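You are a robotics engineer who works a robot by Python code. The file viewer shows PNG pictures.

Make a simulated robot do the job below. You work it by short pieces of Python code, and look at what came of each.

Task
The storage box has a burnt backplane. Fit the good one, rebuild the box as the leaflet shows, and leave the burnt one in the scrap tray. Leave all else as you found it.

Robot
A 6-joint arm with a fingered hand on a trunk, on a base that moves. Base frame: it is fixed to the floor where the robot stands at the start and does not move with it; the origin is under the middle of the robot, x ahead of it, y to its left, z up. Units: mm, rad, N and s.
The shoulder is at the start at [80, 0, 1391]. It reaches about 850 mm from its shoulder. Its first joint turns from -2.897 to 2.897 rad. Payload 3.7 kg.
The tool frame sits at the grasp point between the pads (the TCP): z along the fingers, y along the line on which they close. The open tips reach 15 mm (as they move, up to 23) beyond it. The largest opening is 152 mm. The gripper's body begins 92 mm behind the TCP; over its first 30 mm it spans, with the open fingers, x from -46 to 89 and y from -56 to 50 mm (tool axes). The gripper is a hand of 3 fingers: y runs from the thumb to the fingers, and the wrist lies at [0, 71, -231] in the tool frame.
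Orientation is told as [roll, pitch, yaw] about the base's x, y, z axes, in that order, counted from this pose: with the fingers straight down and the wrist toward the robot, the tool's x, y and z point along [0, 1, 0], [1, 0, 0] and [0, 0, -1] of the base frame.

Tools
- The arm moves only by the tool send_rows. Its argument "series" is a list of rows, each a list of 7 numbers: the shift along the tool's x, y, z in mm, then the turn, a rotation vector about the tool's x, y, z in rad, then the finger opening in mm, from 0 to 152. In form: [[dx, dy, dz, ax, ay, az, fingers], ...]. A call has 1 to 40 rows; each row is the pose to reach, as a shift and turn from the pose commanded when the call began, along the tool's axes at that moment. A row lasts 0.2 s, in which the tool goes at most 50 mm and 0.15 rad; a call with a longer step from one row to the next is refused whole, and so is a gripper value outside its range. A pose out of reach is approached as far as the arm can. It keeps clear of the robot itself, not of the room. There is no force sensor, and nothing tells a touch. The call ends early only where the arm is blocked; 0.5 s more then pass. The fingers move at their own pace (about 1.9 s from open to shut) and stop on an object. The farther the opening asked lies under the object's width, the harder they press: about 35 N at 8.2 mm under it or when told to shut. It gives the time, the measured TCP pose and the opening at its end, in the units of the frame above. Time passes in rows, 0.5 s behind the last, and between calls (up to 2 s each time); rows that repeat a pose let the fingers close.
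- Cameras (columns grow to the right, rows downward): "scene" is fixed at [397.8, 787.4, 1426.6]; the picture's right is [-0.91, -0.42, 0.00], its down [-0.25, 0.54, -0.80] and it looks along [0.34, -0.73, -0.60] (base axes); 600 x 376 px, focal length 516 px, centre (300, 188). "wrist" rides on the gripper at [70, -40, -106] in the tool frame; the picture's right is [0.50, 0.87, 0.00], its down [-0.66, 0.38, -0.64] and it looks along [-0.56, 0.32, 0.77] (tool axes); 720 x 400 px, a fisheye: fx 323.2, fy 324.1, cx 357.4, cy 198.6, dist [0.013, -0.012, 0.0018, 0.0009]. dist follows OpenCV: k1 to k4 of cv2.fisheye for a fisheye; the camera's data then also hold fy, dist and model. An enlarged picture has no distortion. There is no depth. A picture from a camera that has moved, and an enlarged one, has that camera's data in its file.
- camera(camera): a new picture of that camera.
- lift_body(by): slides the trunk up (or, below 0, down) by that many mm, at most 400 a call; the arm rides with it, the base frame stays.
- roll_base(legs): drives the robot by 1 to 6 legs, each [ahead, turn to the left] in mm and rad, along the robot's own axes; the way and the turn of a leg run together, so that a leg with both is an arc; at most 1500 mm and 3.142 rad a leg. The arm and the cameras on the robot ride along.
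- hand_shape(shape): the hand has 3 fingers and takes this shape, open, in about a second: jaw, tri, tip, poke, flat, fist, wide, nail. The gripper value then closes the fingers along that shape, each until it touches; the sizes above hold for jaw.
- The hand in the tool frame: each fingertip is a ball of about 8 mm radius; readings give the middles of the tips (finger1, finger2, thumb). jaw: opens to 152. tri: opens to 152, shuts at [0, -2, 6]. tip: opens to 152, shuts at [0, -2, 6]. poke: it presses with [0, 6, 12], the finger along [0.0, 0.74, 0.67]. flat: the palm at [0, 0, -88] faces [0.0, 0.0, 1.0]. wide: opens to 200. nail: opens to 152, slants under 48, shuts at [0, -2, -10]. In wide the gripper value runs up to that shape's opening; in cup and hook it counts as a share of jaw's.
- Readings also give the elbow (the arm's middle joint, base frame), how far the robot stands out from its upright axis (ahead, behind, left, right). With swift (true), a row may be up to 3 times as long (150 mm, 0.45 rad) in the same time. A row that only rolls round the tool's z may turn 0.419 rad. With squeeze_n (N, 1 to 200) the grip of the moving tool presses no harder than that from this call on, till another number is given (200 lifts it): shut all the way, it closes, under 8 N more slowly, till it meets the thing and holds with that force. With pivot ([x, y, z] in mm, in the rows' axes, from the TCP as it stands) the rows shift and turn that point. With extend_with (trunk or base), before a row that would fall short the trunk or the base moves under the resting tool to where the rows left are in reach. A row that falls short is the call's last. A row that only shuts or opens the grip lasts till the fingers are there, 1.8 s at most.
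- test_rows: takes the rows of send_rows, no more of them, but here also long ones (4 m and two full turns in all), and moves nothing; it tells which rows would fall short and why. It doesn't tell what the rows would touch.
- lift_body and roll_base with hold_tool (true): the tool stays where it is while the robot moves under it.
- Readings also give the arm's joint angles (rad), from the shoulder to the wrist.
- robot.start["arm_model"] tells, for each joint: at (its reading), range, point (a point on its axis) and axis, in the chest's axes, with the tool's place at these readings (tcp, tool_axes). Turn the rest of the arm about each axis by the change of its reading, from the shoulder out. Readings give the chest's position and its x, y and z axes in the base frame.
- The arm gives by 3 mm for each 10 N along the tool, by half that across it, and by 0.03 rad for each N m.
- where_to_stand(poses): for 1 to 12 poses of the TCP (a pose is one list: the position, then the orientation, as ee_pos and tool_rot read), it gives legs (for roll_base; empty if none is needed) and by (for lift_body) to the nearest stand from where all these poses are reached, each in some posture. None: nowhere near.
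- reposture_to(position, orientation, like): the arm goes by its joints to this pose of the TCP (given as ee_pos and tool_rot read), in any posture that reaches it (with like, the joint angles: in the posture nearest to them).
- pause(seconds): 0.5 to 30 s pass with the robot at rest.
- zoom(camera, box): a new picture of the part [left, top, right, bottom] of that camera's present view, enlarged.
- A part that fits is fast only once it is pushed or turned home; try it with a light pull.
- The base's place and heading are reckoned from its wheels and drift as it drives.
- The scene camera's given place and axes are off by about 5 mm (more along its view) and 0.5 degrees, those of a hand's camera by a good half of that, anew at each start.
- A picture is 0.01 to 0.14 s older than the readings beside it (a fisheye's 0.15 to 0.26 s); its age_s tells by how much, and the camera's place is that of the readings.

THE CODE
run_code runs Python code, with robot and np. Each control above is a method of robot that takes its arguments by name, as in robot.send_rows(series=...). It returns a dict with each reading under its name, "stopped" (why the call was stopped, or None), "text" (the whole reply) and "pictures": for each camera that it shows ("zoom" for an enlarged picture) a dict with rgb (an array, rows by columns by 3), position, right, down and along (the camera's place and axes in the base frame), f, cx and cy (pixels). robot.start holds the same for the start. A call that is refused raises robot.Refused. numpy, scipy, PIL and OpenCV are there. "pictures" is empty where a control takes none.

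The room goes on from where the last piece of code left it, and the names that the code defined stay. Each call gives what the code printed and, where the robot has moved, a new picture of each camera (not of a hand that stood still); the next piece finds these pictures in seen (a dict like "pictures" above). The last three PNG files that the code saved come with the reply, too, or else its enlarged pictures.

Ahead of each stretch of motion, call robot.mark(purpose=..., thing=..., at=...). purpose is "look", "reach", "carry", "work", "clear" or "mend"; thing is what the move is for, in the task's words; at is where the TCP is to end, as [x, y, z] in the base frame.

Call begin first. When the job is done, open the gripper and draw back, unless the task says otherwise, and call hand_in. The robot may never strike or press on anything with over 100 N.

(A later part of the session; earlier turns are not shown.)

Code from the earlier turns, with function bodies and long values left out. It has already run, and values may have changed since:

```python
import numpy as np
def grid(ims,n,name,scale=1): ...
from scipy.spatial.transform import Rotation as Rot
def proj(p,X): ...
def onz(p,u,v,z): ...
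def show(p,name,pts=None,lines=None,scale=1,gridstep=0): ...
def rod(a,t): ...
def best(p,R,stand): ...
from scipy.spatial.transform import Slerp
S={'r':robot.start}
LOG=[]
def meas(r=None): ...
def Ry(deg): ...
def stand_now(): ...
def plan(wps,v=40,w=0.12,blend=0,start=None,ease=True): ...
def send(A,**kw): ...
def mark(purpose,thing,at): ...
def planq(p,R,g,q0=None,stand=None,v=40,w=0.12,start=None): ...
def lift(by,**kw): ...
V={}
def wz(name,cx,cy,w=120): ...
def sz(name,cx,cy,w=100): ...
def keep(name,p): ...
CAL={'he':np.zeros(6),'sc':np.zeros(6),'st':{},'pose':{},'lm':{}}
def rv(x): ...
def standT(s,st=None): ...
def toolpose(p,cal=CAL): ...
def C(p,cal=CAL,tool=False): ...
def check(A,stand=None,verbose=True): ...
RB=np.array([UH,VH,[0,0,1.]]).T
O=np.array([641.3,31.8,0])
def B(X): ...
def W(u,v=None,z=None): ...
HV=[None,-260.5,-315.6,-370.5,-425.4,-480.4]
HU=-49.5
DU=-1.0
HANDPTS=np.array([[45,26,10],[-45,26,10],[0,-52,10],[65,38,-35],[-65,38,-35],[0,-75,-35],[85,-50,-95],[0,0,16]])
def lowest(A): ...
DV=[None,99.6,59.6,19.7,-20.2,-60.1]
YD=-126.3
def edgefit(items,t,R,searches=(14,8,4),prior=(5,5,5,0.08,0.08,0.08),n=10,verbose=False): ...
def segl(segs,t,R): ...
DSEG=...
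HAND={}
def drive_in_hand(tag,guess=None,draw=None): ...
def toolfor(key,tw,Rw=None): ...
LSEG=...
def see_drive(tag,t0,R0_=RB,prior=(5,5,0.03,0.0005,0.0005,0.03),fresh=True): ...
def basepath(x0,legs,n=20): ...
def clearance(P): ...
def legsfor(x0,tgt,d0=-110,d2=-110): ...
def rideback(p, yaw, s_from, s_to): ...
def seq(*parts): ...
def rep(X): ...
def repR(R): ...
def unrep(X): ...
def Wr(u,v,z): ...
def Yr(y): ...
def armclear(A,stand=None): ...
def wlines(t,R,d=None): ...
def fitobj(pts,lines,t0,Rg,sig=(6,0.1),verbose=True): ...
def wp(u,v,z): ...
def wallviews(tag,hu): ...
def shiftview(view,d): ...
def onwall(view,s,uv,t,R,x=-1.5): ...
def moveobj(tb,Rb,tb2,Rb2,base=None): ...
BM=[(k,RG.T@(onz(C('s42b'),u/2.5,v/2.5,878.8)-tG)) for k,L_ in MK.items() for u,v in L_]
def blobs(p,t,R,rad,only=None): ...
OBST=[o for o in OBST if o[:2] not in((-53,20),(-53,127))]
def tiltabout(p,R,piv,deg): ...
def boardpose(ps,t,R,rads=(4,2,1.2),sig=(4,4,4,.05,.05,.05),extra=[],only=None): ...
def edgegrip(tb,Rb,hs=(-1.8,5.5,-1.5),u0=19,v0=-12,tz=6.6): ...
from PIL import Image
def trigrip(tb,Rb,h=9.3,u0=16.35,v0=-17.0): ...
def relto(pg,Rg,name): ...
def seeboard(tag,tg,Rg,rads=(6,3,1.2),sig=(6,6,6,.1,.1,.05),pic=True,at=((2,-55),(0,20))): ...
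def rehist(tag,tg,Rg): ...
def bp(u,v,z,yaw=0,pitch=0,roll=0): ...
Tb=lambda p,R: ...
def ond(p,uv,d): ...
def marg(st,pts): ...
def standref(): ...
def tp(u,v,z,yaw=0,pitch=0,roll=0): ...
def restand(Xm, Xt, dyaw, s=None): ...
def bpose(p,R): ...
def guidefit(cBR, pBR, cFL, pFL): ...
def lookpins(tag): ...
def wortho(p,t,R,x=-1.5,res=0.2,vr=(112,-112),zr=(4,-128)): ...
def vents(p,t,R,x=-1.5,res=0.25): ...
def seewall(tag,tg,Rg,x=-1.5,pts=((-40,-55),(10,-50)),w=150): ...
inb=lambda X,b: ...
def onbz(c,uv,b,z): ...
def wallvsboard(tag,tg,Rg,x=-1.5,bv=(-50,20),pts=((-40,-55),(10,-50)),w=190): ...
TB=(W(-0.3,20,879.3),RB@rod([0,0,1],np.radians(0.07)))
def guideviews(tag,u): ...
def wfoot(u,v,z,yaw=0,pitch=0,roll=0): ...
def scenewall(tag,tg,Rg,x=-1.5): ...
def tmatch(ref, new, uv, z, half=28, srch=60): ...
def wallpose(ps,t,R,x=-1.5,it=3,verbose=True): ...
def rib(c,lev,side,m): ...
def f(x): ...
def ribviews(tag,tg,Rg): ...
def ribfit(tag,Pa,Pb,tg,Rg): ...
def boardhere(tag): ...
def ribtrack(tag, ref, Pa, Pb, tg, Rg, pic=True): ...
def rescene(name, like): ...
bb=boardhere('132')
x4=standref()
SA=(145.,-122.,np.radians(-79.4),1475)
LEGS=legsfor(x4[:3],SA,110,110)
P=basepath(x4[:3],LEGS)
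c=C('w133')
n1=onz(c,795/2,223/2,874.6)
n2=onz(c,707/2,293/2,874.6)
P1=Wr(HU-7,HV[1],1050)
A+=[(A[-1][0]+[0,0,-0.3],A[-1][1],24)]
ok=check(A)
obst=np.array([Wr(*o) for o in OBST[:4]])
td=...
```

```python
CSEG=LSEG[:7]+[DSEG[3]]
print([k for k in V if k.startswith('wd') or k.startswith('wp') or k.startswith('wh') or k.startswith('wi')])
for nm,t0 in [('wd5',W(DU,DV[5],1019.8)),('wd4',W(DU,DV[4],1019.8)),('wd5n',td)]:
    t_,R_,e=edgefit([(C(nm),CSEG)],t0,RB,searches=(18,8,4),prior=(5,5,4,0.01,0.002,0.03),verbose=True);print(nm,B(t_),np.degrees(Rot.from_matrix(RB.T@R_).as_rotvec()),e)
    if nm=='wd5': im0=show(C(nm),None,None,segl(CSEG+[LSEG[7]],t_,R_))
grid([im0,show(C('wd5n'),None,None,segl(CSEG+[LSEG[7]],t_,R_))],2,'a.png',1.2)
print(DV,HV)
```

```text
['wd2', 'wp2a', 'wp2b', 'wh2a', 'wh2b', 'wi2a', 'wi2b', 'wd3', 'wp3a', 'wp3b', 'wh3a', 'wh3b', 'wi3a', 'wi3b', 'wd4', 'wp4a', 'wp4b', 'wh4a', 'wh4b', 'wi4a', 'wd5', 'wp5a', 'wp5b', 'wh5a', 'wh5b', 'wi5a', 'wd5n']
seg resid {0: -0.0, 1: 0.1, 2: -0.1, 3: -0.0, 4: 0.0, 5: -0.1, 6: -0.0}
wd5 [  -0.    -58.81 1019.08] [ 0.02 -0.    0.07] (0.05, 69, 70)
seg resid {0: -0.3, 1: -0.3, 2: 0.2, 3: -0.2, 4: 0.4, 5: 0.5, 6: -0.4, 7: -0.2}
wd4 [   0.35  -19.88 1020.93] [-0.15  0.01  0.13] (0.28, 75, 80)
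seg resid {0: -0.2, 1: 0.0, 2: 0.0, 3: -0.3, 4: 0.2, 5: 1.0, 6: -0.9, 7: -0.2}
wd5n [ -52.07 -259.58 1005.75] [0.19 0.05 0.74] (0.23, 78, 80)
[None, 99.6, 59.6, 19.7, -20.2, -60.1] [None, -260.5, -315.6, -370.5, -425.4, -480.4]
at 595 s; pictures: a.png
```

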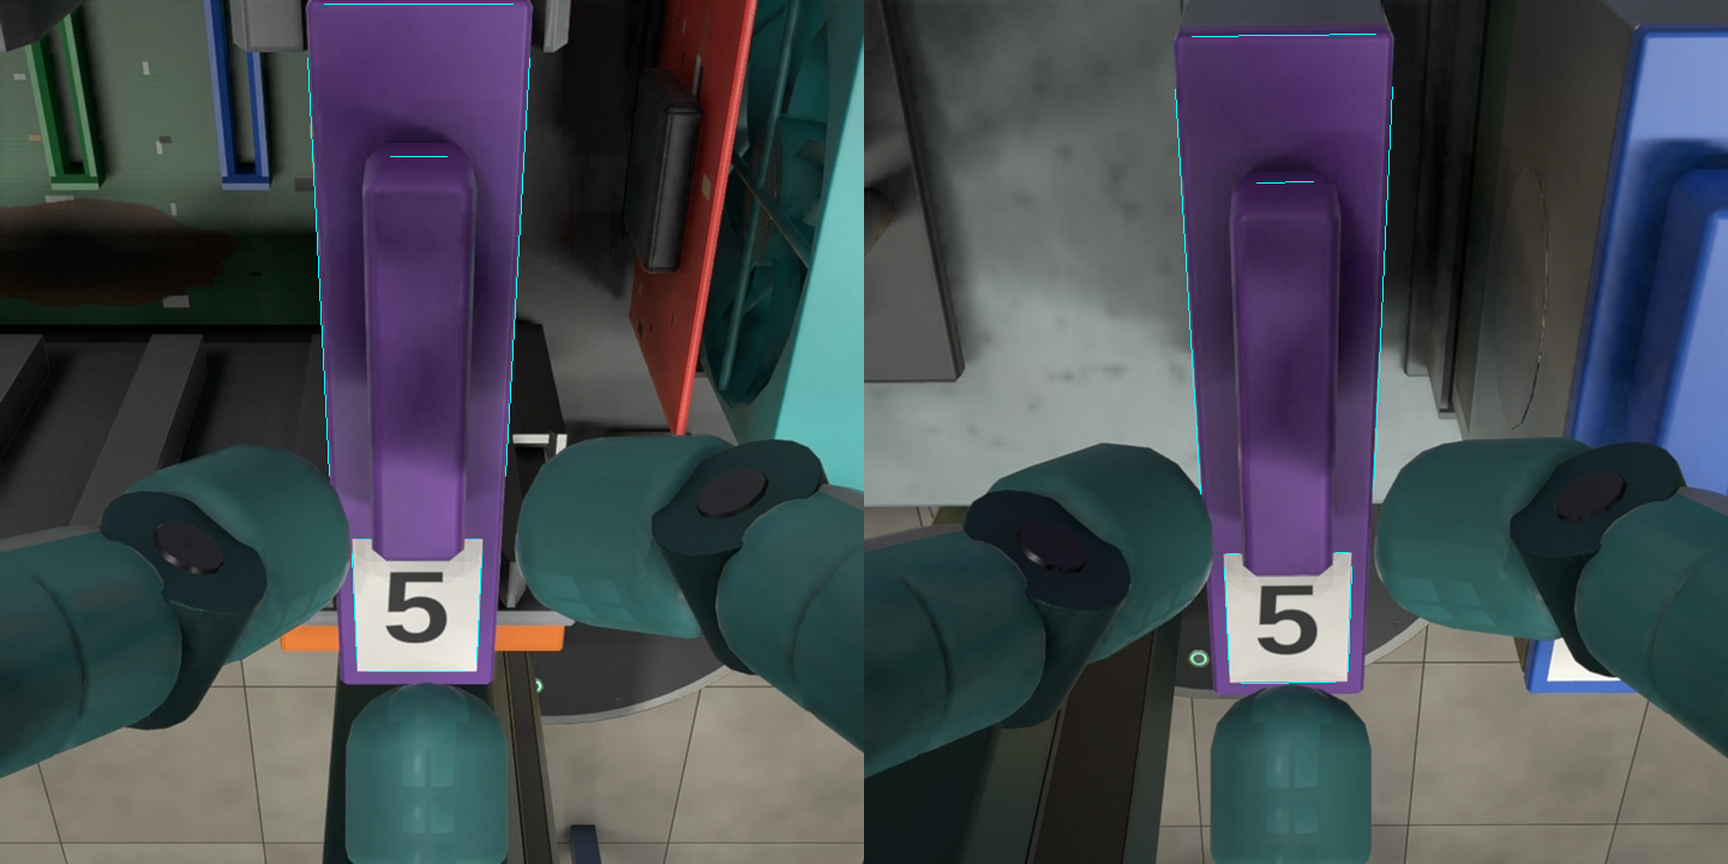

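```python
c=C(keep('w134',robot.camera(camera='wrist')['pictures']['wrist']))
wz('w134p',*proj(c,W(-10,30,879)),110)
bb=boardpose([C('w134p')],TB[0],TB[1],rads=(7,4,2,1.2),sig=(6,6,1,.003,.003,.02))
show(C('w134p'),'a.png',[bb[0]+bb[1]@m for k_,m in BM],None,1.2)
t_,R_,e=edgefit([(C('wd5n'),LSEG[:7])],td,RB,searches=(18,8,4),prior=(5,5,4,0.01,0.002,0.03),verbose=True);print(B(t_),np.degrees(Rot.from_matrix(RB.T@R_).as_rotvec()),e)
wz('w134q',*proj(c,W(-60,-162,1038)),50);show(C('w134q'),'b.png',[W(-60.5,-162.4,1038)])
```

```text
board [ -3.6  21.  879.8] [ 0.05 -0.08  0.36] n 18 rms mm 0.06
seg resid {0: 0.3, 1: 0.3, 2: -0.3, 3: 0.0, 4: -0.1, 5: 0.4, 6: -0.5}
[ -52.69 -259.61 1004.82] [0.18 0.08 0.71] (0.23, 70, 70)
at 595 s; pictures: a.png, b.png
```

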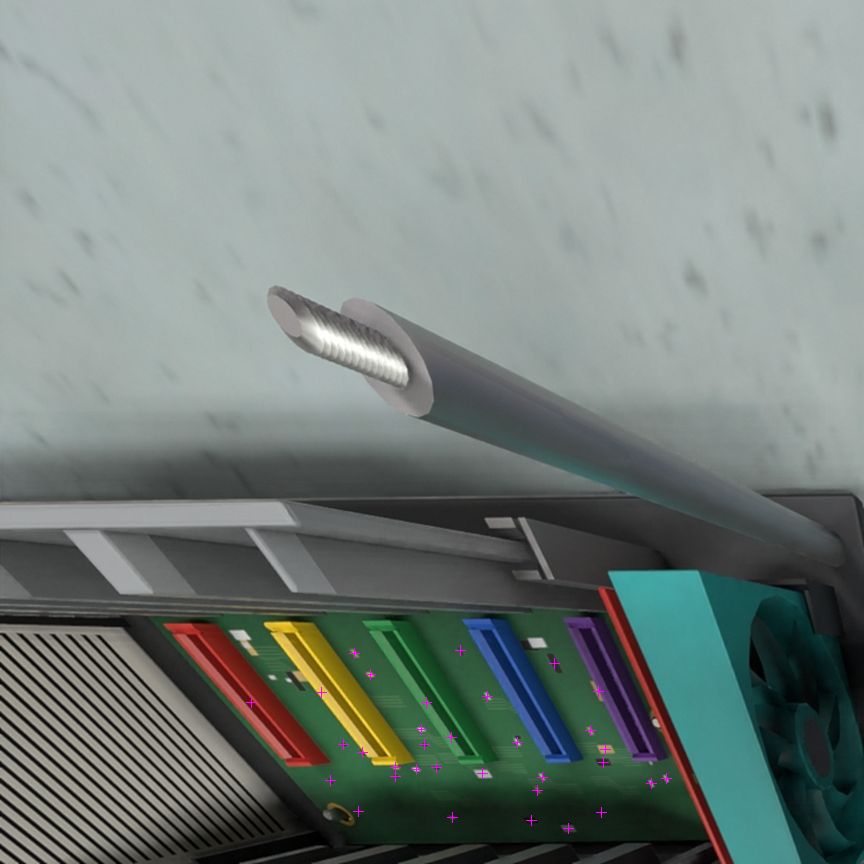

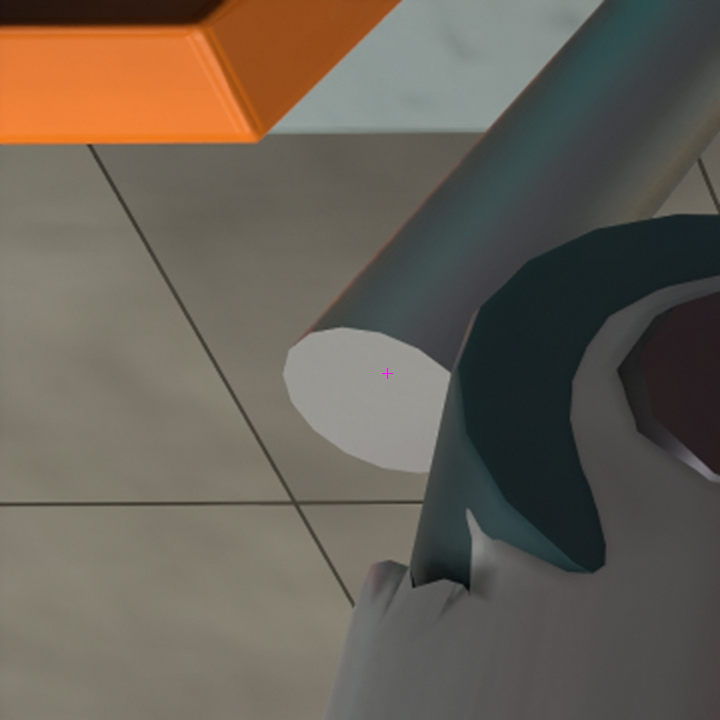

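```python
print(B(bb[0]),B(t_))
restand(bb[0],W(-0.3,19.6,B(bb[0])[2]),-0.3)
print(CAL['st'][5])
keep('wq5',robot.camera(camera='wrist')['pictures']['wrist'])
t5,R5=see_drive('wq5z',W(HU,HV[1],1004.5),prior=(5,5,1.0,0.0005,0.0005,0.03))
print(B(toolpose(V['wq5z'])[0]),B(unrep(S['cmd'][0])))
show(C('wq5z'),'a.png',lines=segl(LSEG,t5,R5),scale=1.3)
show(C('wq5'),'b.png',scale=1.5)
keep('s140',robot.camera(camera='scene')['pictures']['scene']);show(V['s140'],'c.png',scale=2)
```

```text
[ -3.55  20.99 879.79] [ -52.69 -259.61 1004.82]
[-6.27 -9.68 -0.01]
drive top [ -50.94 -260.73 1004.81] [0.   0.01 0.42] (0.26, 70, 70)
[ -54.66 -261.25 1051.31] [ -54.72 -261.6  1049.7 ]
at 595 s; pictures: a.png, b.png, c.png
```

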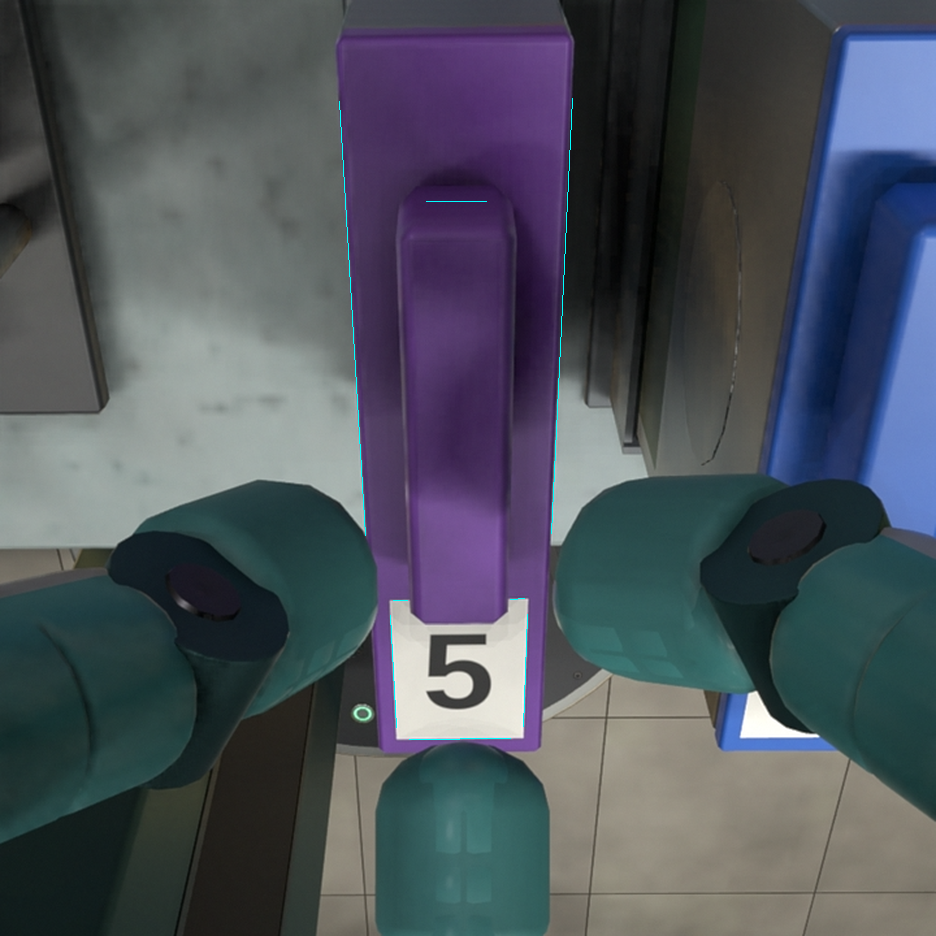

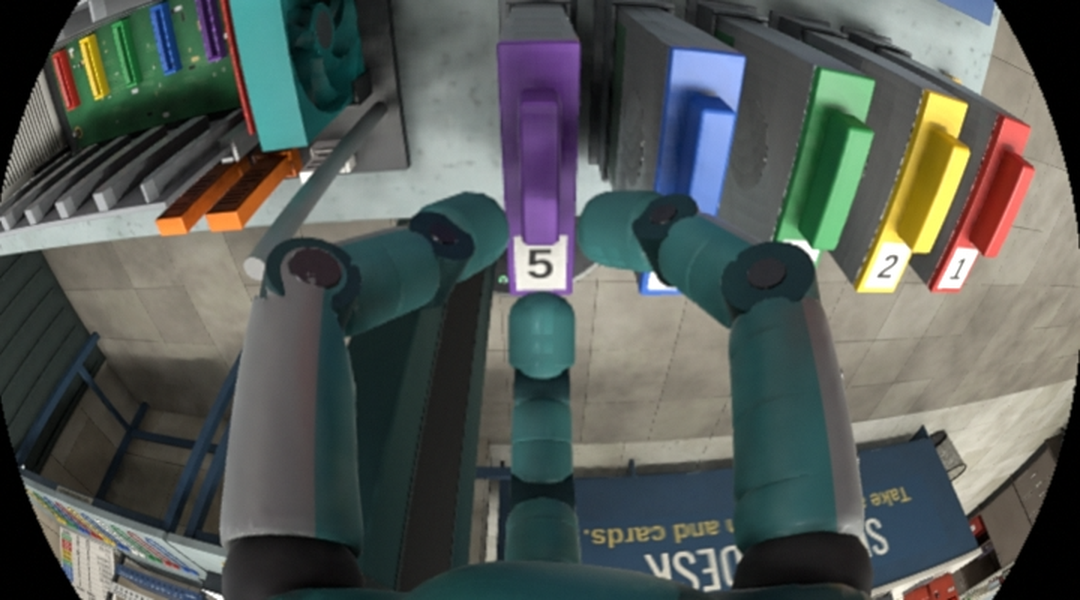

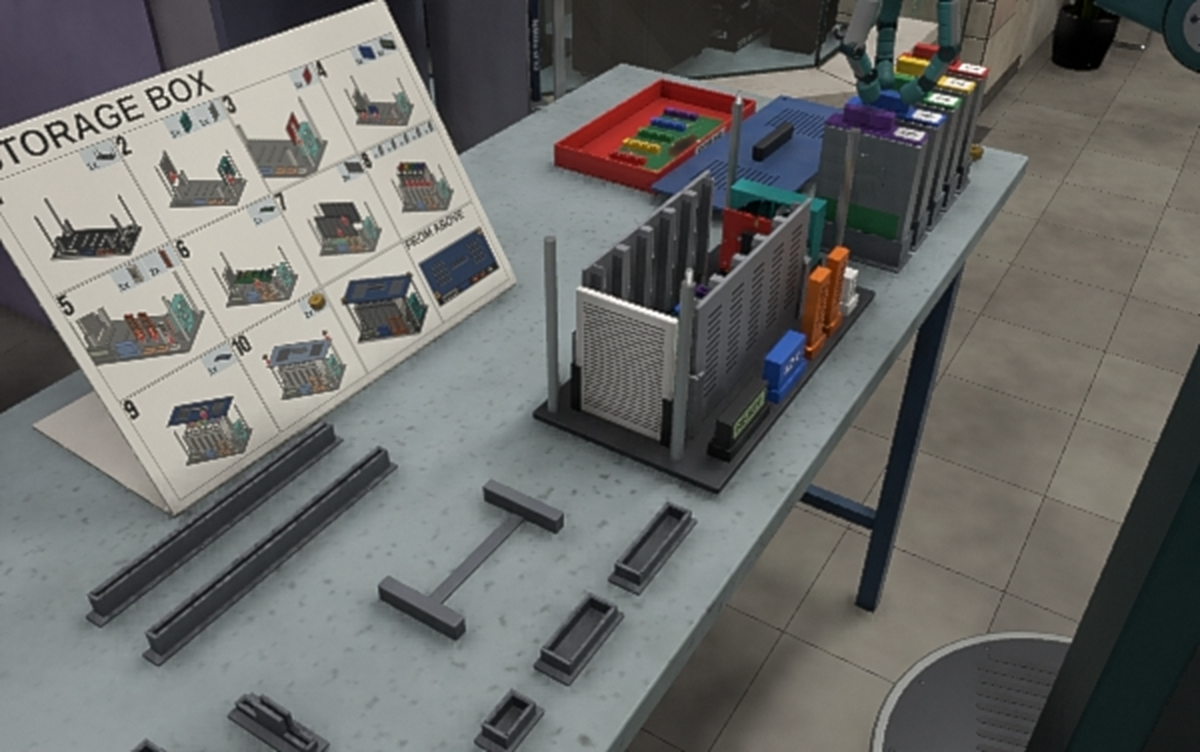

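```python
sz('lf8',212,92,60);sz('lf8b',228,133,60)
grid([V['lf8'],V['lf8b']],2,'a.png',1.3)
def rp(p,R): return rep(p),repR(R)
def Rd(pitch=0,yaw=0,roll=0): return RB@rod([0,0,1],np.radians(yaw))@rod([0,1,0],np.radians(pitch))@rod([1,0,0],np.radians(roll))
BC=np.array([50,0,-128.8])   # back bottom edge of a drive
def drive_at(u,v,z,pitch=0,yaw=0,roll=0):
    R=Rd(pitch,yaw,roll);return W(u,v,z)-R@BC,R
HAND['drive']=(Ry(YD).T@RB@[7.5,0,-15.3],Ry(YD).T@RB@rv([0,0.02,0]))
st=stand_now()
for i in (5,4,3,2,1):
    out=[]
    for z,pt in ((1003,4),(985,4),(980,0),(891,0)):
        P,R=toolfor('drive',*drive_at(48.5,DV[i],z,pt));q,m=best(*rp(P,R),st);out.append((B(P).round().tolist(),round(m,2)))
    print(i,out)
for u in (-6,5,15,24):
    print(u,[[round(best(Wr(u,v,1212),Yr(YD+dy),st)[1],2) for v in (-260,-218,-160,-100,-60,20,100)] for dy in (0,-6,-12)])
```

```text
5 [([1.0, -60.0, 1151.0], np.float64(0.25)), ([1.0, -60.0, 1133.0], np.float64(0.29)), ([-9.0, -60.0, 1124.0], np.float64(0.32)), ([-9.0, -60.0, 1035.0], np.float64(0.48))]
4 [([1.0, -20.0, 1151.0], np.float64(0.29)), ([1.0, -20.0, 1133.0], np.float64(0.31)), ([-9.0, -20.0, 1124.0], np.float64(0.32)), ([-9.0, -20.0, 1035.0], np.float64(0.42))]
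3 [([1.0, 20.0, 1151.0], np.float64(0.26)), ([1.0, 20.0, 1133.0], np.float64(0.28)), ([-9.0, 20.0, 1124.0], np.float64(0.28)), ([-9.0, 20.0, 1035.0], np.float64(0.37))]
2 [([1.0, 60.0, 1151.0], np.float64(0.23)), ([1.0, 60.0, 1133.0], np.float64(0.25)), ([-9.0, 60.0, 1124.0], np.float64(0.25)), ([-9.0, 60.0, 1035.0], np.float64(0.32))]
1 [([1.0, 100.0, 1151.0], np.float64(0.2)), ([1.0, 100.0, 1133.0], np.float64(0.22)), ([-9.0, 100.0, 1124.0], np.float64(0.21)), ([-9.0, 100.0, 1035.0], np.float64(0.28))]
-6 [[np.float64(-0.1), np.float64(-0.07), np.float64(-0.02), np.float64(0.05), np.float64(0.1), np.float64(0.21), np.float64(0.16)], [np.float64(-0.08), np.float64(-0.05), np.float64(0.0), np.float64(0.07), np.float64(0.12), np.float64(0.13), np.float64(0.07)], [np.float64(-0.06), np.float64(-0.03), np.float64(0.02), np.float64(0.08), np.float64(0.12), np.float64(0.05), np.float64(-0.02)]]
5 [[np.float64(-0.08), np.float64(-0.05), np.float64(0.0), np.float64(0.07), np.float64(0.13), np.float64(0.23), np.float64(0.18)], [np.float64(-0.05), np.float64(-0.02), np.float64(0.03), np.float64(0.09), np.float64(0.15), np.float64(0.15), np.float64(0.09)], [np.float64(-0.03), np.float64(-0.0), np.float64(0.04), np.float64(0.11), np.float64(0.14), np.float64(0.06), np.float64(-0.01)]]
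15 [[np.float64(-0.06), np.float64(-0.03), np.float64(0.03), np.float64(0.1), np.float64(0.15), np.float64(0.24), np.float64(0.2)], [np.float64(-0.03), np.float64(-0.0), np.float64(0.05), np.float64(0.12), np.float64(0.17), np.float64(0.16), np.float64(0.1)], [np.float64(-0.01), np.float64(0.02), np.float64(0.07), np.float64(0.13), np.float64(0.15), np.float64(0.08), np.float64(0.01)]]
24 [[np.float64(-0.04), np.float64(-0.01), np.float64(0.05), np.float64(0.12), np.float64(0.17), np.float64(0.26), np.float64(0.21)], [np.float64(-0.01), np.float64(0.02), np.float64(0.07), np.float64(0.14), np.float64(0.19), np.float64(0.17), np.float64(0.12)], [np.float64(0.01), np.float64(0.04), np.float64(0.09), np.float64(0.15), np.float64(0.16), np.float64(0.09), np.float64(0.02)]]
at 595 s; pictures: a.png
```

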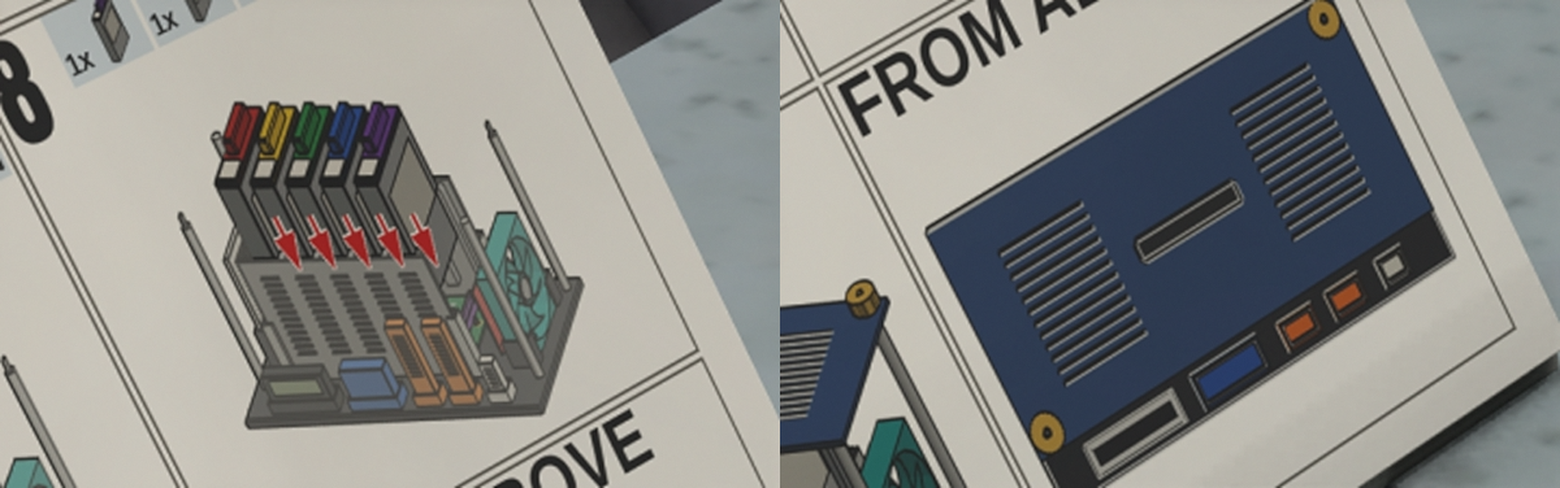

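```python
def tl(u,v,zb,pitch=0,yaw=0,roll=0):
    """tool pose (stand frame) for the drive's bottom centre at (u,v,zb)"""
    R=Rd(pitch,yaw,roll);return rp(*toolfor('drive',W(u,v,zb)-R@[0,0,-128.8],R))
for u in (10,25):
  for pt in (1,4,7,-3):
    for yw in (0,-8):
        print(u,pt,yw,[float(round(best(*tl(u,v,1066,pt,yw),st)[1],2)) for v in (-260,-218,-185,-160,-135,-100,-60,20,100)])
print(best(*tl(10,-218,1066,1,0),st))
for rl in (-5,5): print('roll',rl,[float(round(best(*tl(15,v,1066,4,0,rl),st)[1],2)) for v in (-260,-218,-185,-160,-135,-100,-60,20,100)])
print(robot.start['arm_model'])
```

```text
10 1 0 [-0.08, -0.04, -0.02, 0.01, 0.04, 0.08, 0.13, 0.23, 0.18]
10 1 -8 [-0.04, -0.01, 0.01, 0.04, 0.06, 0.1, 0.16, 0.12, 0.06]
10 4 0 [-0.08, -0.04, -0.02, 0.01, 0.04, 0.08, 0.14, 0.23, 0.19]
10 4 -8 [-0.04, -0.01, 0.01, 0.04, 0.06, 0.11, 0.16, 0.12, 0.06]
10 7 0 [-0.07, -0.04, -0.01, 0.02, 0.04, 0.09, 0.15, 0.23, 0.2]
10 7 -8 [-0.04, -0.01, 0.02, 0.04, 0.07, 0.11, 0.17, 0.12, 0.06]
10 -3 0 [-0.07, -0.04, -0.01, 0.01, 0.04, 0.08, 0.14, 0.24, 0.18]
10 -3 -8 [-0.03, -0.01, 0.02, 0.04, 0.07, 0.11, 0.16, 0.13, 0.06]
25 1 0 [-0.04, -0.01, 0.02, 0.04, 0.07, 0.11, 0.17, 0.25, 0.21]
25 1 -8 [-0.01, 0.02, 0.05, 0.07, 0.1, 0.14, 0.19, 0.14, 0.08]
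25 4 0 [-0.04, -0.01, 0.02, 0.05, 0.07, 0.12, 0.17, 0.26, 0.21]
25 4 -8 [-0.01, 0.02, 0.05, 0.07, 0.1, 0.14, 0.2, 0.14, 0.08]
25 7 0 [-0.04, -0.0, 0.03, 0.05, 0.08, 0.13, 0.19, 0.26, 0.23]
25 7 -8 [-0.0, 0.03, 0.06, 0.08, 0.11, 0.15, 0.2, 0.14, 0.09]
25 -3 0 [-0.04, -0.01, 0.02, 0.05, 0.07, 0.11, 0.17, 0.26, 0.2]
25 -3 -8 [-0.0, 0.03, 0.05, 0.08, 0.1, 0.14, 0.19, 0.15, 0.08]
(array([-1.29,  0.72,  0.  ,  1.84,  0.68, -2.05,  2.57]), np.float64(-0.04428630994631))
roll -5 [-0.09, -0.06, -0.03, 0.0, 0.03, 0.08, 0.14, 0.25, 0.2]
roll 5 [-0.03, -0.0, 0.03, 0.05, 0.08, 0.12, 0.17, 0.22, 0.19]
{'at': [-0.77667, 1.22156, 0.0, 0.30648, 0.52116, -2.0101, 0.88471], 'range': [[-2.86234, 2.86234], [-1.15192, 2.16421], [0.0, 0.0], [0.03491, 2.56563], [-2.86234, 2.86234], [-2.00713, 0.95993], [-3.00197, 3.00197]], 'point': [[80.0, -0.2, 98.3], [80.0, -0.2, 0.1], [148.6, 67.2, -35.0], [317.3, 233.0, -83.7], [375.9, 290.6, -122.3], [502.7, 415.2, -129.9], [457.7, 415.2, -183.5]], 'axis': [[0.0, 0.0002, -1.0], [0.7009, -0.7133, -0.0001], [0.0, 0.0, 0.0], [0.7009, -0.7133, -0.0001], [0.7126, 0.7003, -0.0426], [0.5927, -0.6334, -0.4975], [-0.6427, 0.0002, -0.7661]], 'slides': [False, False, False, False, False, False, False], 'tcp': [432.0, 415.2, -360.5], 'tool_axes': [[0.0001, 1.0, 0.0002], [1.0, -0.0001, 0.0001], [0.0001, 0.0002, -1.0]]}
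at 595 s; pictures: none, as the robot has not moved
```

```python
INBOX=[];INHOLD={5:1,4:2,3:3,2:4,1:5}
def boxpts(u0,u1,v0,v1,z0,z1,st=6):
    g=np.meshgrid(*[np.linspace(a,b,max(2,int((b-a)/st)+1)) for a,b in((u0,u1),(v0,v1),(z0,z1))]);return np.stack([x.ravel() for x in g],1)
def obstacles(skip=None):
    ob={'postFR':boxpts(-66,-55,-168,-156,870,1038),'postBR':boxpts(55,66,-168,-157,870,1050),'postFL':boxpts(-66,-55,156,167,870,1050),'postBL':boxpts(55,66,156,167,870,1038),
        'fan':boxpts(-62,62,-152,-100,940,996),'wf':boxpts(-56,-41,-112,112,980,996),'wb':boxpts(41,56,-112,112,980,996),'filter':boxpts(-55,55,145,156,980,996),'orange':boxpts(-90,-70,-110,-30,940,975)}
    for i,h in INHOLD.items():
        if i!=skip: ob['d%d'%i]=boxpts(HU-50,HU+50,HV[h]-13,HV[h]+13,890,1019)
    for i in INBOX: ob['b%d'%i]=boxpts(-50,50,DV[i]-13,DV[i]+13,996,1034)
    return {k:x@RB.T+O for k,x in ob.items()}
def driveclear(A,skip=None):
    ob=obstacles(skip);out={};th,Rh=HAND['drive'];Rz=standT(S['stand'])[0]
    for n,(p,R,g) in enumerate(A):
        p,R=unrep(p),Rz@R;t,Rr=p+R@th,R@Rh
        for k,X in ob.items():
            L=(X-t)@Rr
            d=min(np.linalg.norm(np.maximum(np.abs(L-c)-h,0),axis=1).min() for c,h in(([0,0,-64.5],[50,13,64.5]),([16,0,-133.5],[25,3,4.5])))
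            if d<out.get(k,(1e9,))[0]: out[k]=(round(float(d),1),n)
    return {k:v for k,v in out.items() if v[0]<30}
def fine(A,n=4):
    out=[]
    for a,b in zip(A,A[1:]):
        sl=Slerp([0,1],Rot.from_matrix([a[1],b[1]]))
        for s in np.arange(n)/n: out.append((a[0]*(1-s)+b[0]*s,sl(s).as_matrix(),a[2]))
    return out+[A[-1]]
def hoverpose(i,z=1004,pitch=4): return rp(*toolfor('drive',*drive_at(48.5,DV[i],z,pitch)))
def carry_wps(i,p0,R0c):
    v0=B(unrep(p0))[1];wps=[(p0+[0,0,22],R0c)]
    if v0<-300: wps+=[tl(-15,(v0-215)/2+10,1000,2,-5,1)]
    wps+=[tl(18,-212,1060,3,-8,3),tl(18,-165,1072,3,-7,3),tl(10,-125,1066,4,-4,1)]
    if i==5: wps+=[tl(2,-80,1040,4,0,0)]
    else: wps+=[tl(0,DV[i]-32,1062,4,0,0),tl(-1,DV[i]-2,1046,4,0,0)]
    P,R=hoverpose(i);wps+=[(P+[0,0,12],R)]
    return wps,(P,R)
for i in (5,4,3,2,1):
    INBOX=list(range(5,i,-1));INHOLD={k:6-k for k in range(i,0,-1)}
    p0,R0c=tl(HU,HV[6-i],875+40,1.1)
    wps,(P,R)=carry_wps(i,p0,R0c)
    A=plan(wps,v=36,blend=0.7,start=(p0,R0c))
    A+=plan([(P,R)],v=8,start=A[-1][:2])
    check(A);print(i,driveclear(fine(A),i),armclear(A))
INBOX=[];INHOLD={5:1,4:2,3:3,2:4,1:5}
```

```text
rows 14 min margin 0.04 at 5 max joint step 0.09
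5 {'postBR': (6.9, 27), 'fan': (28.0, 52), 'wf': (14.0, 52), 'wb': (2.1, 52), 'd4': (29.5, 0)} (257, 13, (-60, -162, 1038), [-219.0, -188.0, 1233.0])
rows 16 min margin 0.04 at 5 max joint step 0.10
4 {'postBR': (7.2, 27), 'wf': (14.0, 60), 'wb': (2.1, 60), 'd3': (29.9, 0), 'b5': (7.1, 43)} (263, 15, (-60, -162, 1038), [-219.0, -167.0, 1242.0])
rows 18 min margin 0.01 at 1 max joint step 0.11
3 {'postBR': (7.2, 31), 'wf': (14.0, 68), 'wb': (2.1, 68), 'b5': (16.9, 45), 'b4': (6.9, 51)} (264, 10, (-60, -162, 1038), [-193.0, -199.0, 1257.0])
rows 21 min margin -0.02 at 1 max joint step 0.11
2 {'postBR': (6.9, 39), 'wf': (14.0, 80), 'wb': (2.1, 80), 'b5': (17.9, 52), 'b4': (16.4, 57), 'b3': (7.2, 63)} (264, 11, (-60, -162, 1038), [-192.0, -212.0, 1255.0])
rows 23 min margin -0.04 at 1 max joint step 0.11
1 {'postBR': (7.0, 43), 'wf': (14.0, 88), 'wb': (2.1, 88), 'b5': (18.4, 56), 'b4': (17.5, 60), 'b3': (16.4, 65), 'b2': (7.0, 71)} (264, 12, (-60, -162, 1038), [-192.0, -212.0, 1255.0])
at 595 s; pictures: none, as the robot has not moved
```

```python
def grab2(i,view,td,Rdd):
    G=td+Rdd@[-6.3,0,14.9];Rg=Rdd@RB.T@Ry(YD)
    pc,Rc=relto(G,Rg,view);pc[2]=rep(G)[2]-0.3*0-0.5
    mark('reach','drive %d'%i,pc)
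    send(seq(('m',[(pc,Rc,24)],dict(v=11)),('g',8)),squeeze_n=20)
    print(S['r']['fingertips'],'at',B(unrep(meas()[0])).round(1),'wanted',B(G).round(1))
    HAND['drive']=(Ry(YD).T@RB@[7.5,0,-15.3],Ry(YD).T@RB@rv([0,0.02,0]))
def liftout(i):
    p0=S['cmd'][0].copy()
    mark('carry','drive %d'%i,hoverpose(i)[0])
    send(seq(('m',[(p0+[0,0,10],)],dict(v=5)),('m',[(p0+[0,0,42],)],dict(v=14,ease=False))))
    drive_in_hand('wr%d'%i,draw='a.png');print(S['r']['fingertips'])
grab2(5,'wq5z',t5,R5)
liftout(5)
```

```text
t 596.9  pos [ 563.6 -212.6 1020.2] yaw -125.0 err [-1.   0.3  1. ] [0.1 0.1 0.1] gap 15.2 trunk 1473.3
[[12.8, 7.5, 5.3], [-12.6, 6.9, 6.2], [0.6, -15.3, 6.3]] at [ -58.4 -261.  1020.2] wanted [ -57.2 -260.8 1019.7]
t 598.6  pos [ 564.  -213.1 1060.4] yaw -125.0 err [-0.6 -0.2 -0.8] [0.1 0.1 0.1] gap 14.2 trunk 1473.8
drive in hand [  8.57  -0.14 -16.97] tilt [ 0.2   3.03 -0.31] (0.39, 121, 130)
[[11.7, 7.3, 5.6], [-10.9, 6.4, 5.3], [0.0, -14.3, 4.8]]
at 599 s; pictures: scene, wrist, a.png
```

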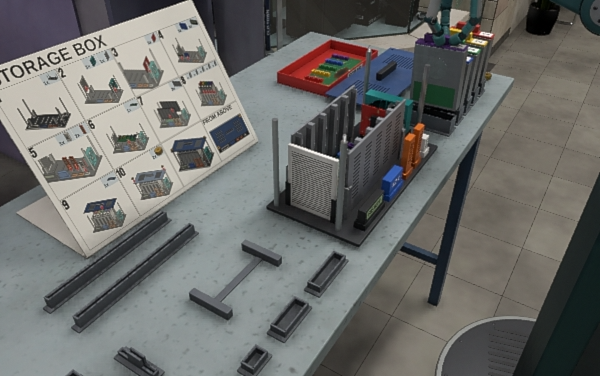

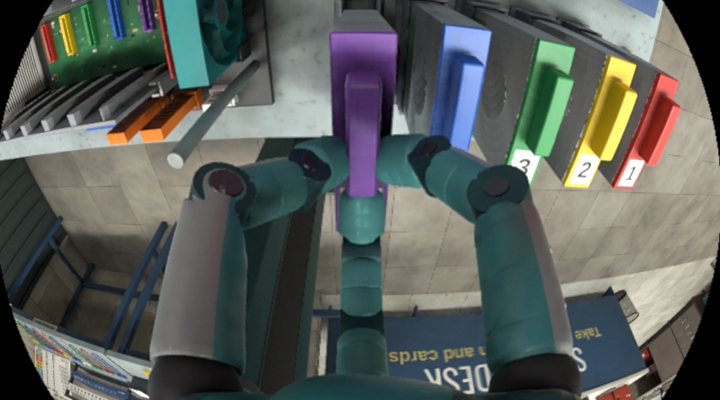

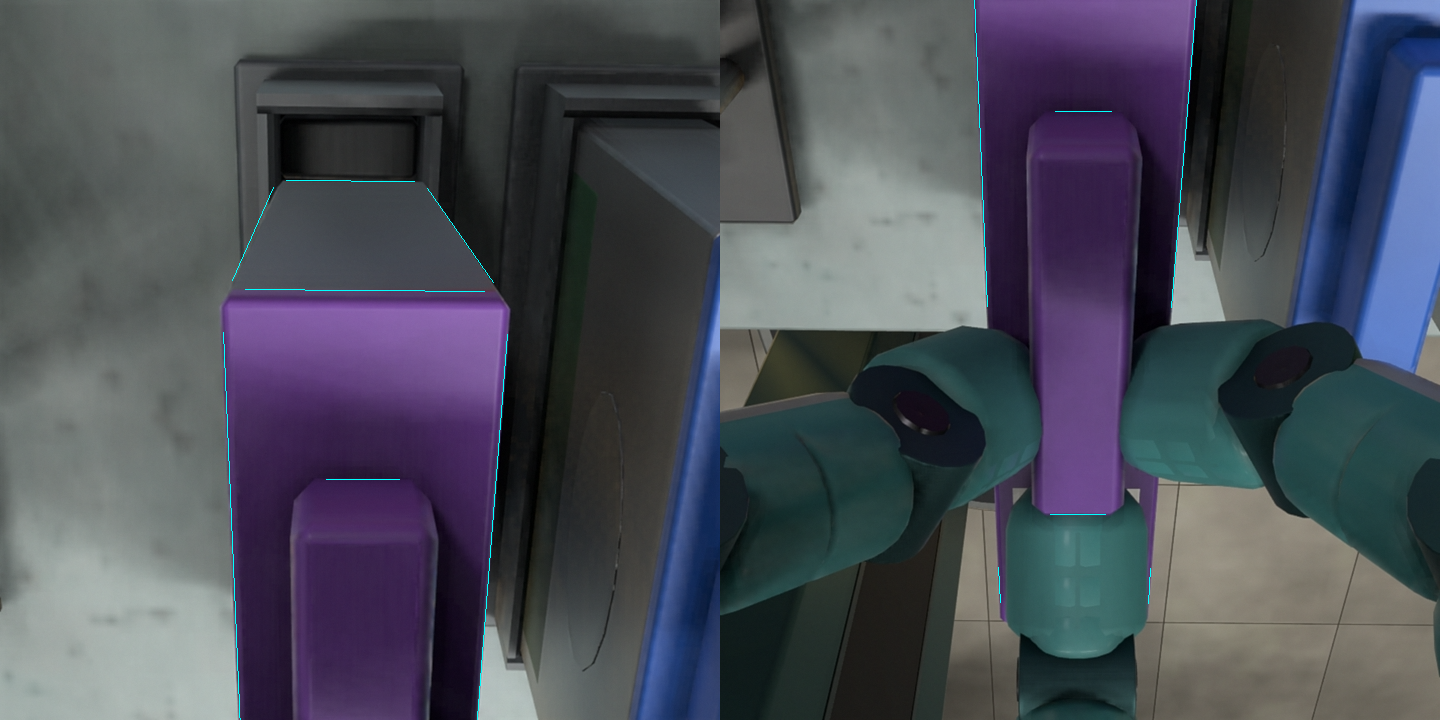

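```python
h5=HAND['drive']
drive_in_hand('wr5x')
Rn=Ry(YD).T@RB
for tag in [k[:-1] for k in V if k[:2] in('wp','wh','wi') and k.endswith('a') and k[2:3].isdigit()]:
    try:
        pa,pb=C(tag+'a',tool=True),C(tag+'b',tool=True)
        t,R,e=edgefit([(pa,DSEG[:7]),(pb,DSEG[4:])],Rn@[7.5,0,-15.3],Rn@rv([0,0.02,0]),searches=(16,8,4))
        print(tag,V[tag+'a']['t'],(Rn.T@t).round(1),np.degrees(Rot.from_matrix(Rn.T@R).as_rotvec()).round(1),e)
    except Exception as ex: print(tag,ex)
grid([V['wr5xb'],V['wh3b']],2,'a.png')
```

```text
drive in hand [  8.55  -0.14 -17.02] tilt [ 0.05  3.05 -0.3 ] (0.43, 123, 129)
wp2 296.9 [  8.1  -0.7 -15.9] [-0.   0.2  0.3] (0.51, 105, 122)
wh2 302.4 [  8.5  -0.6 -16.3] [0.2 1.2 0.3] (0.44, 113, 128)
wi2 304.7 [  8.5  -0.6 -16.2] [-0.3  1.   0.4] (0.33, 105, 128)
wp3 315.7 [  8.    1.3 -14.6] [-0.1  1.6  0.2] (0.46, 95, 125)
wh3 321.3 [  8.3   1.  -16.1] [-0.3  0.8 -0.4] (0.41, 92, 118)
wi3 323.0 [  8.    0.9 -16.3] [ 0.2  1.6 -0.3] (0.58, 106, 124)
wp4 333.8 [  9.3  -0.4 -15.4] [0.2 1.5 0. ] (0.38, 98, 127)
wh4 338.5 [  8.7  -0.4 -14.5] [-0.1  2.3  0. ] (0.56, 99, 118)
wi4 'wi4b'
wp5 349.6 [  7.1  -0.9 -15.7] [ 1.1  0.2 -0.1] (0.4, 96, 106)
wh5 353.6 [  7.3  -1.  -16.1] [0.5 1.8 0.3] (0.48, 121, 128)
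wi5 'wi5b'
at 599 s; pictures: a.png
```

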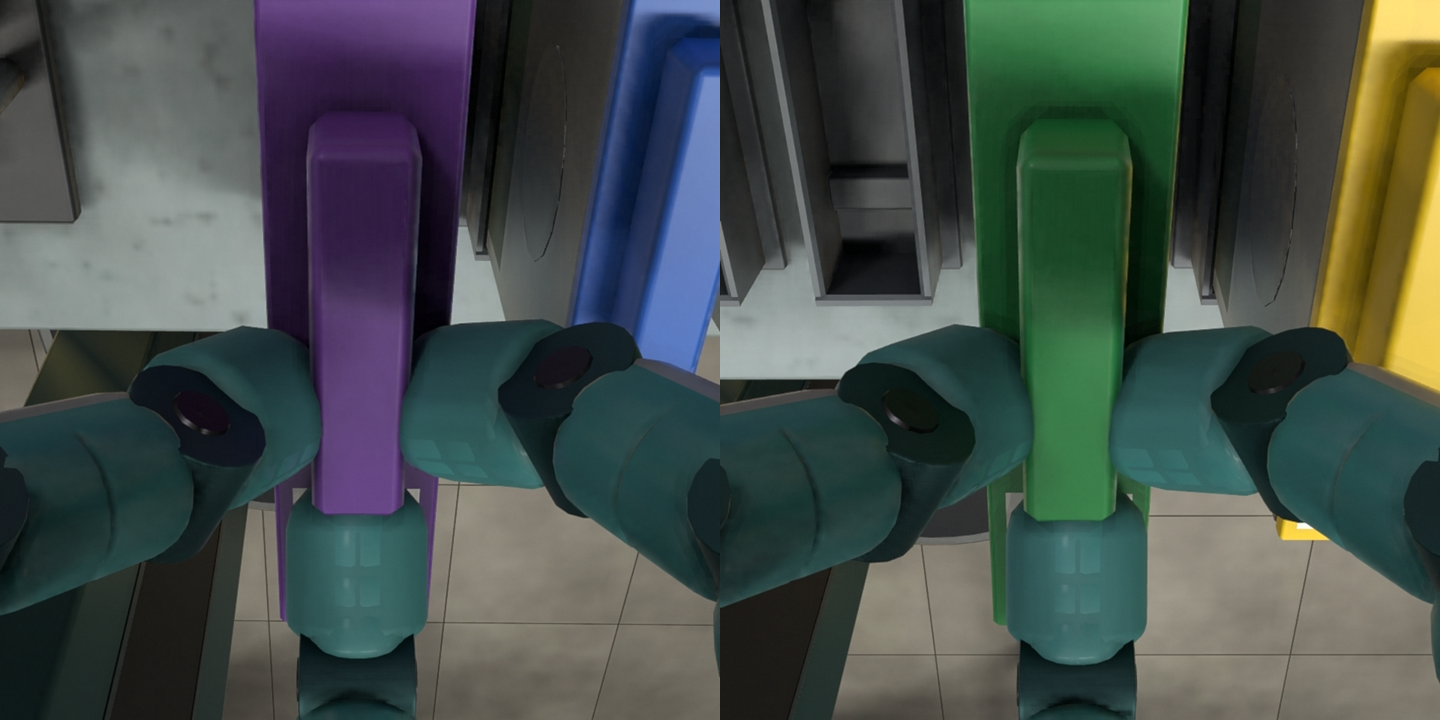

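```python
print(type(LOG),len(LOG),type(LOG[-1]))
for r in LOG:
    rr=r if isinstance(r,dict) else None
    if rr is None: print(r);break
    if 255<rr['t']<360: print(rr['t'],B(rr['ee_pos']).round(),rr['finger_gap'],rr['fingertips'])
```

```text
<class 'list'> 212 <class 'tuple'>
(1.6, array([ 432. ,  415.9, 1115.9]), array([[ 0.,  1.,  0.],
       [ 1., -0.,  0.],
       [ 0.,  0., -1.]]), array([ 432. ,  415.4, 1116.6]), array([[ 0.,  1.,  0.],
       [ 1.,  0.,  0.],
       [ 0.,  0., -1.]]), [-0.777, 1.222, 0.0, 0.305, 0.52, -2.009, 0.885])
at 599 s; pictures: none, as the robot has not moved
```

```python
def carry_wps(i,p0,R0c):
    v0=B(unrep(p0))[1];wps=[(p0+[0,0,18],R0c)]
    if v0<-300: wps+=[tl(-12,(v0-215)/2+10,990,2,-6,1)]
    wps+=[tl(14,-218,1056,3,-8,3),tl(14,-185,1074,3,-8,3),tl(12,-140,1074,3,-6,2)]
    if i==5: wps+=[tl(3,-90,1056,4,-1,0),tl(-1,-63,1030,4,0,0)]
    else: wps+=[tl(0,DV[i]-30,1068,4,0,0),tl(-1,DV[i]+1,1054,4,0,0)]
    P,R=hoverpose(i,1005);wps+=[(P+[0,0,10],R)]
    return wps,(P,R)
def carry_rows(i):
    p0,R0c=S['cmd'];wps,(P,R)=carry_wps(i,p0,R0c)
    A=seq(('m',wps,dict(v=34,blend=0.6)),('m',[(P+[0,0,0.4],R)],dict(v=6,ease=False)),('m',[(P,R)],dict(v=6)))
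    ok=check(A);print(driveclear(fine(A),i));return A,ok
A,ok=carry_rows(5)
if ok:
    send(A);drive_in_hand('ws5',draw='a.png');print(S['r']['fingertips'])
```

```text
rows 16 min margin 0.03 at 6 max joint step 0.08
{'postBR': (11.8, 29), 'fan': (28.3, 60), 'wf': (15.0, 60), 'wb': (2.2, 60), 'd4': (28.9, 0)}
t 603.0  pos [ 640.7  -17.  1156.2] yaw -125.2 err [0.1 1.2 2.1] [0.1 0.  0. ] gap 13.7 trunk 1473.8
drive in hand [  9.09  -0.09 -16.98] tilt [-1.1   2.45 -0.26] (0.53, 110, 129)
[[11.7, 7.3, 5.6], [-10.9, 6.4, 5.3], [-0.2, -13.6, 5.7]]
at 603 s; pictures: scene, wrist, a.png
```

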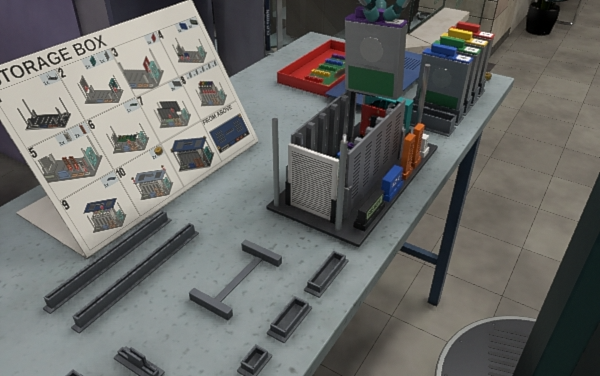

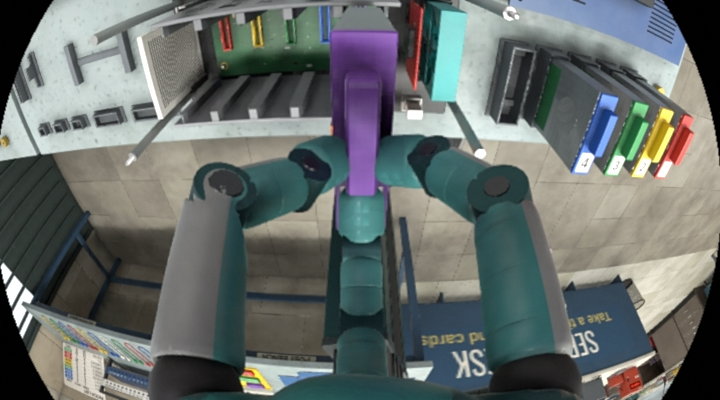

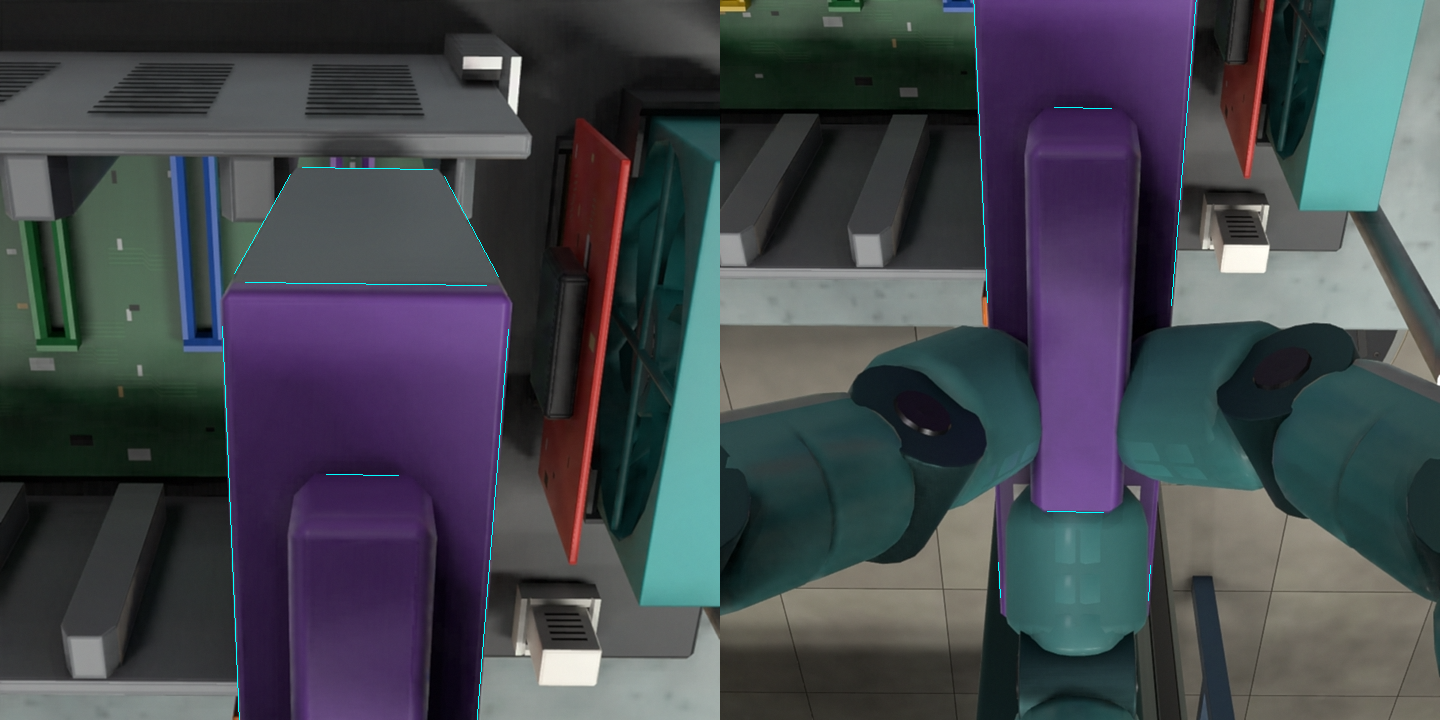

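```python
def ribl(v,w=12.5,u0=50.1,u1=40.6,z=996): return [W(u0,v-w/2,z),W(u1,v-w/2,z),W(u1,v+w/2,z),W(u0,v+w/2,z)]
wz('ws5c',355,42,84);c=C('ws5c')
tp,Rp=toolpose(V['ws5c']);th,Rh=HAND['drive'];td,Rdd=tp+Rp@th,Rp@Rh
print('back edge',B(td+Rdd@BC).round(1),'front edge',B(td+Rdd@(BC*[-1,1,1])).round(1),np.degrees(Rot.from_matrix(RB.T@Rdd).as_rotvec()).round(2),'cam',B(c['position']).round(1))
L=[[W(50.1,-90,996),W(50.1,40,996)],[W(54.1,-90,996),W(54.1,40,996)],ribl(-40.4),ribl(-0.4),[W(50.1,-74.1,996),W(40.6,-74.1,996)],[W(-50.1,-90,996),W(-50.1,40,996)]]+[ribl(v,u0=-50.1,u1=-40.6) for v in(-0.4,39.6)]
show(c,'a.png',lines=L+segl(DSEG,td,Rdd),scale=1.6)
wz('ws5d',290,70,130);c2=C('ws5d')
bb=boardpose([c2,C('ws5a')],TB[0],TB[1],rads=(4,2,1.2),sig=(3,3,3,.004,.004,.005))
show(c2,'b.png',lines=L,pts=[bb[0]+bb[1]@m for k,m in BM],scale=1.6)
```

```text
back edge [  50.2  -61.6 1007.2] front edge [ -49.6  -61.7 1013.1] [-1.05  3.38  0.12] cam [  83.3  -56.7 1261.2]
board [  0.3  19.1 879.5] [ 0.05 -0.01  0.09] n 24 rms mm 0.06
at 603 s; pictures: a.png, b.png
```

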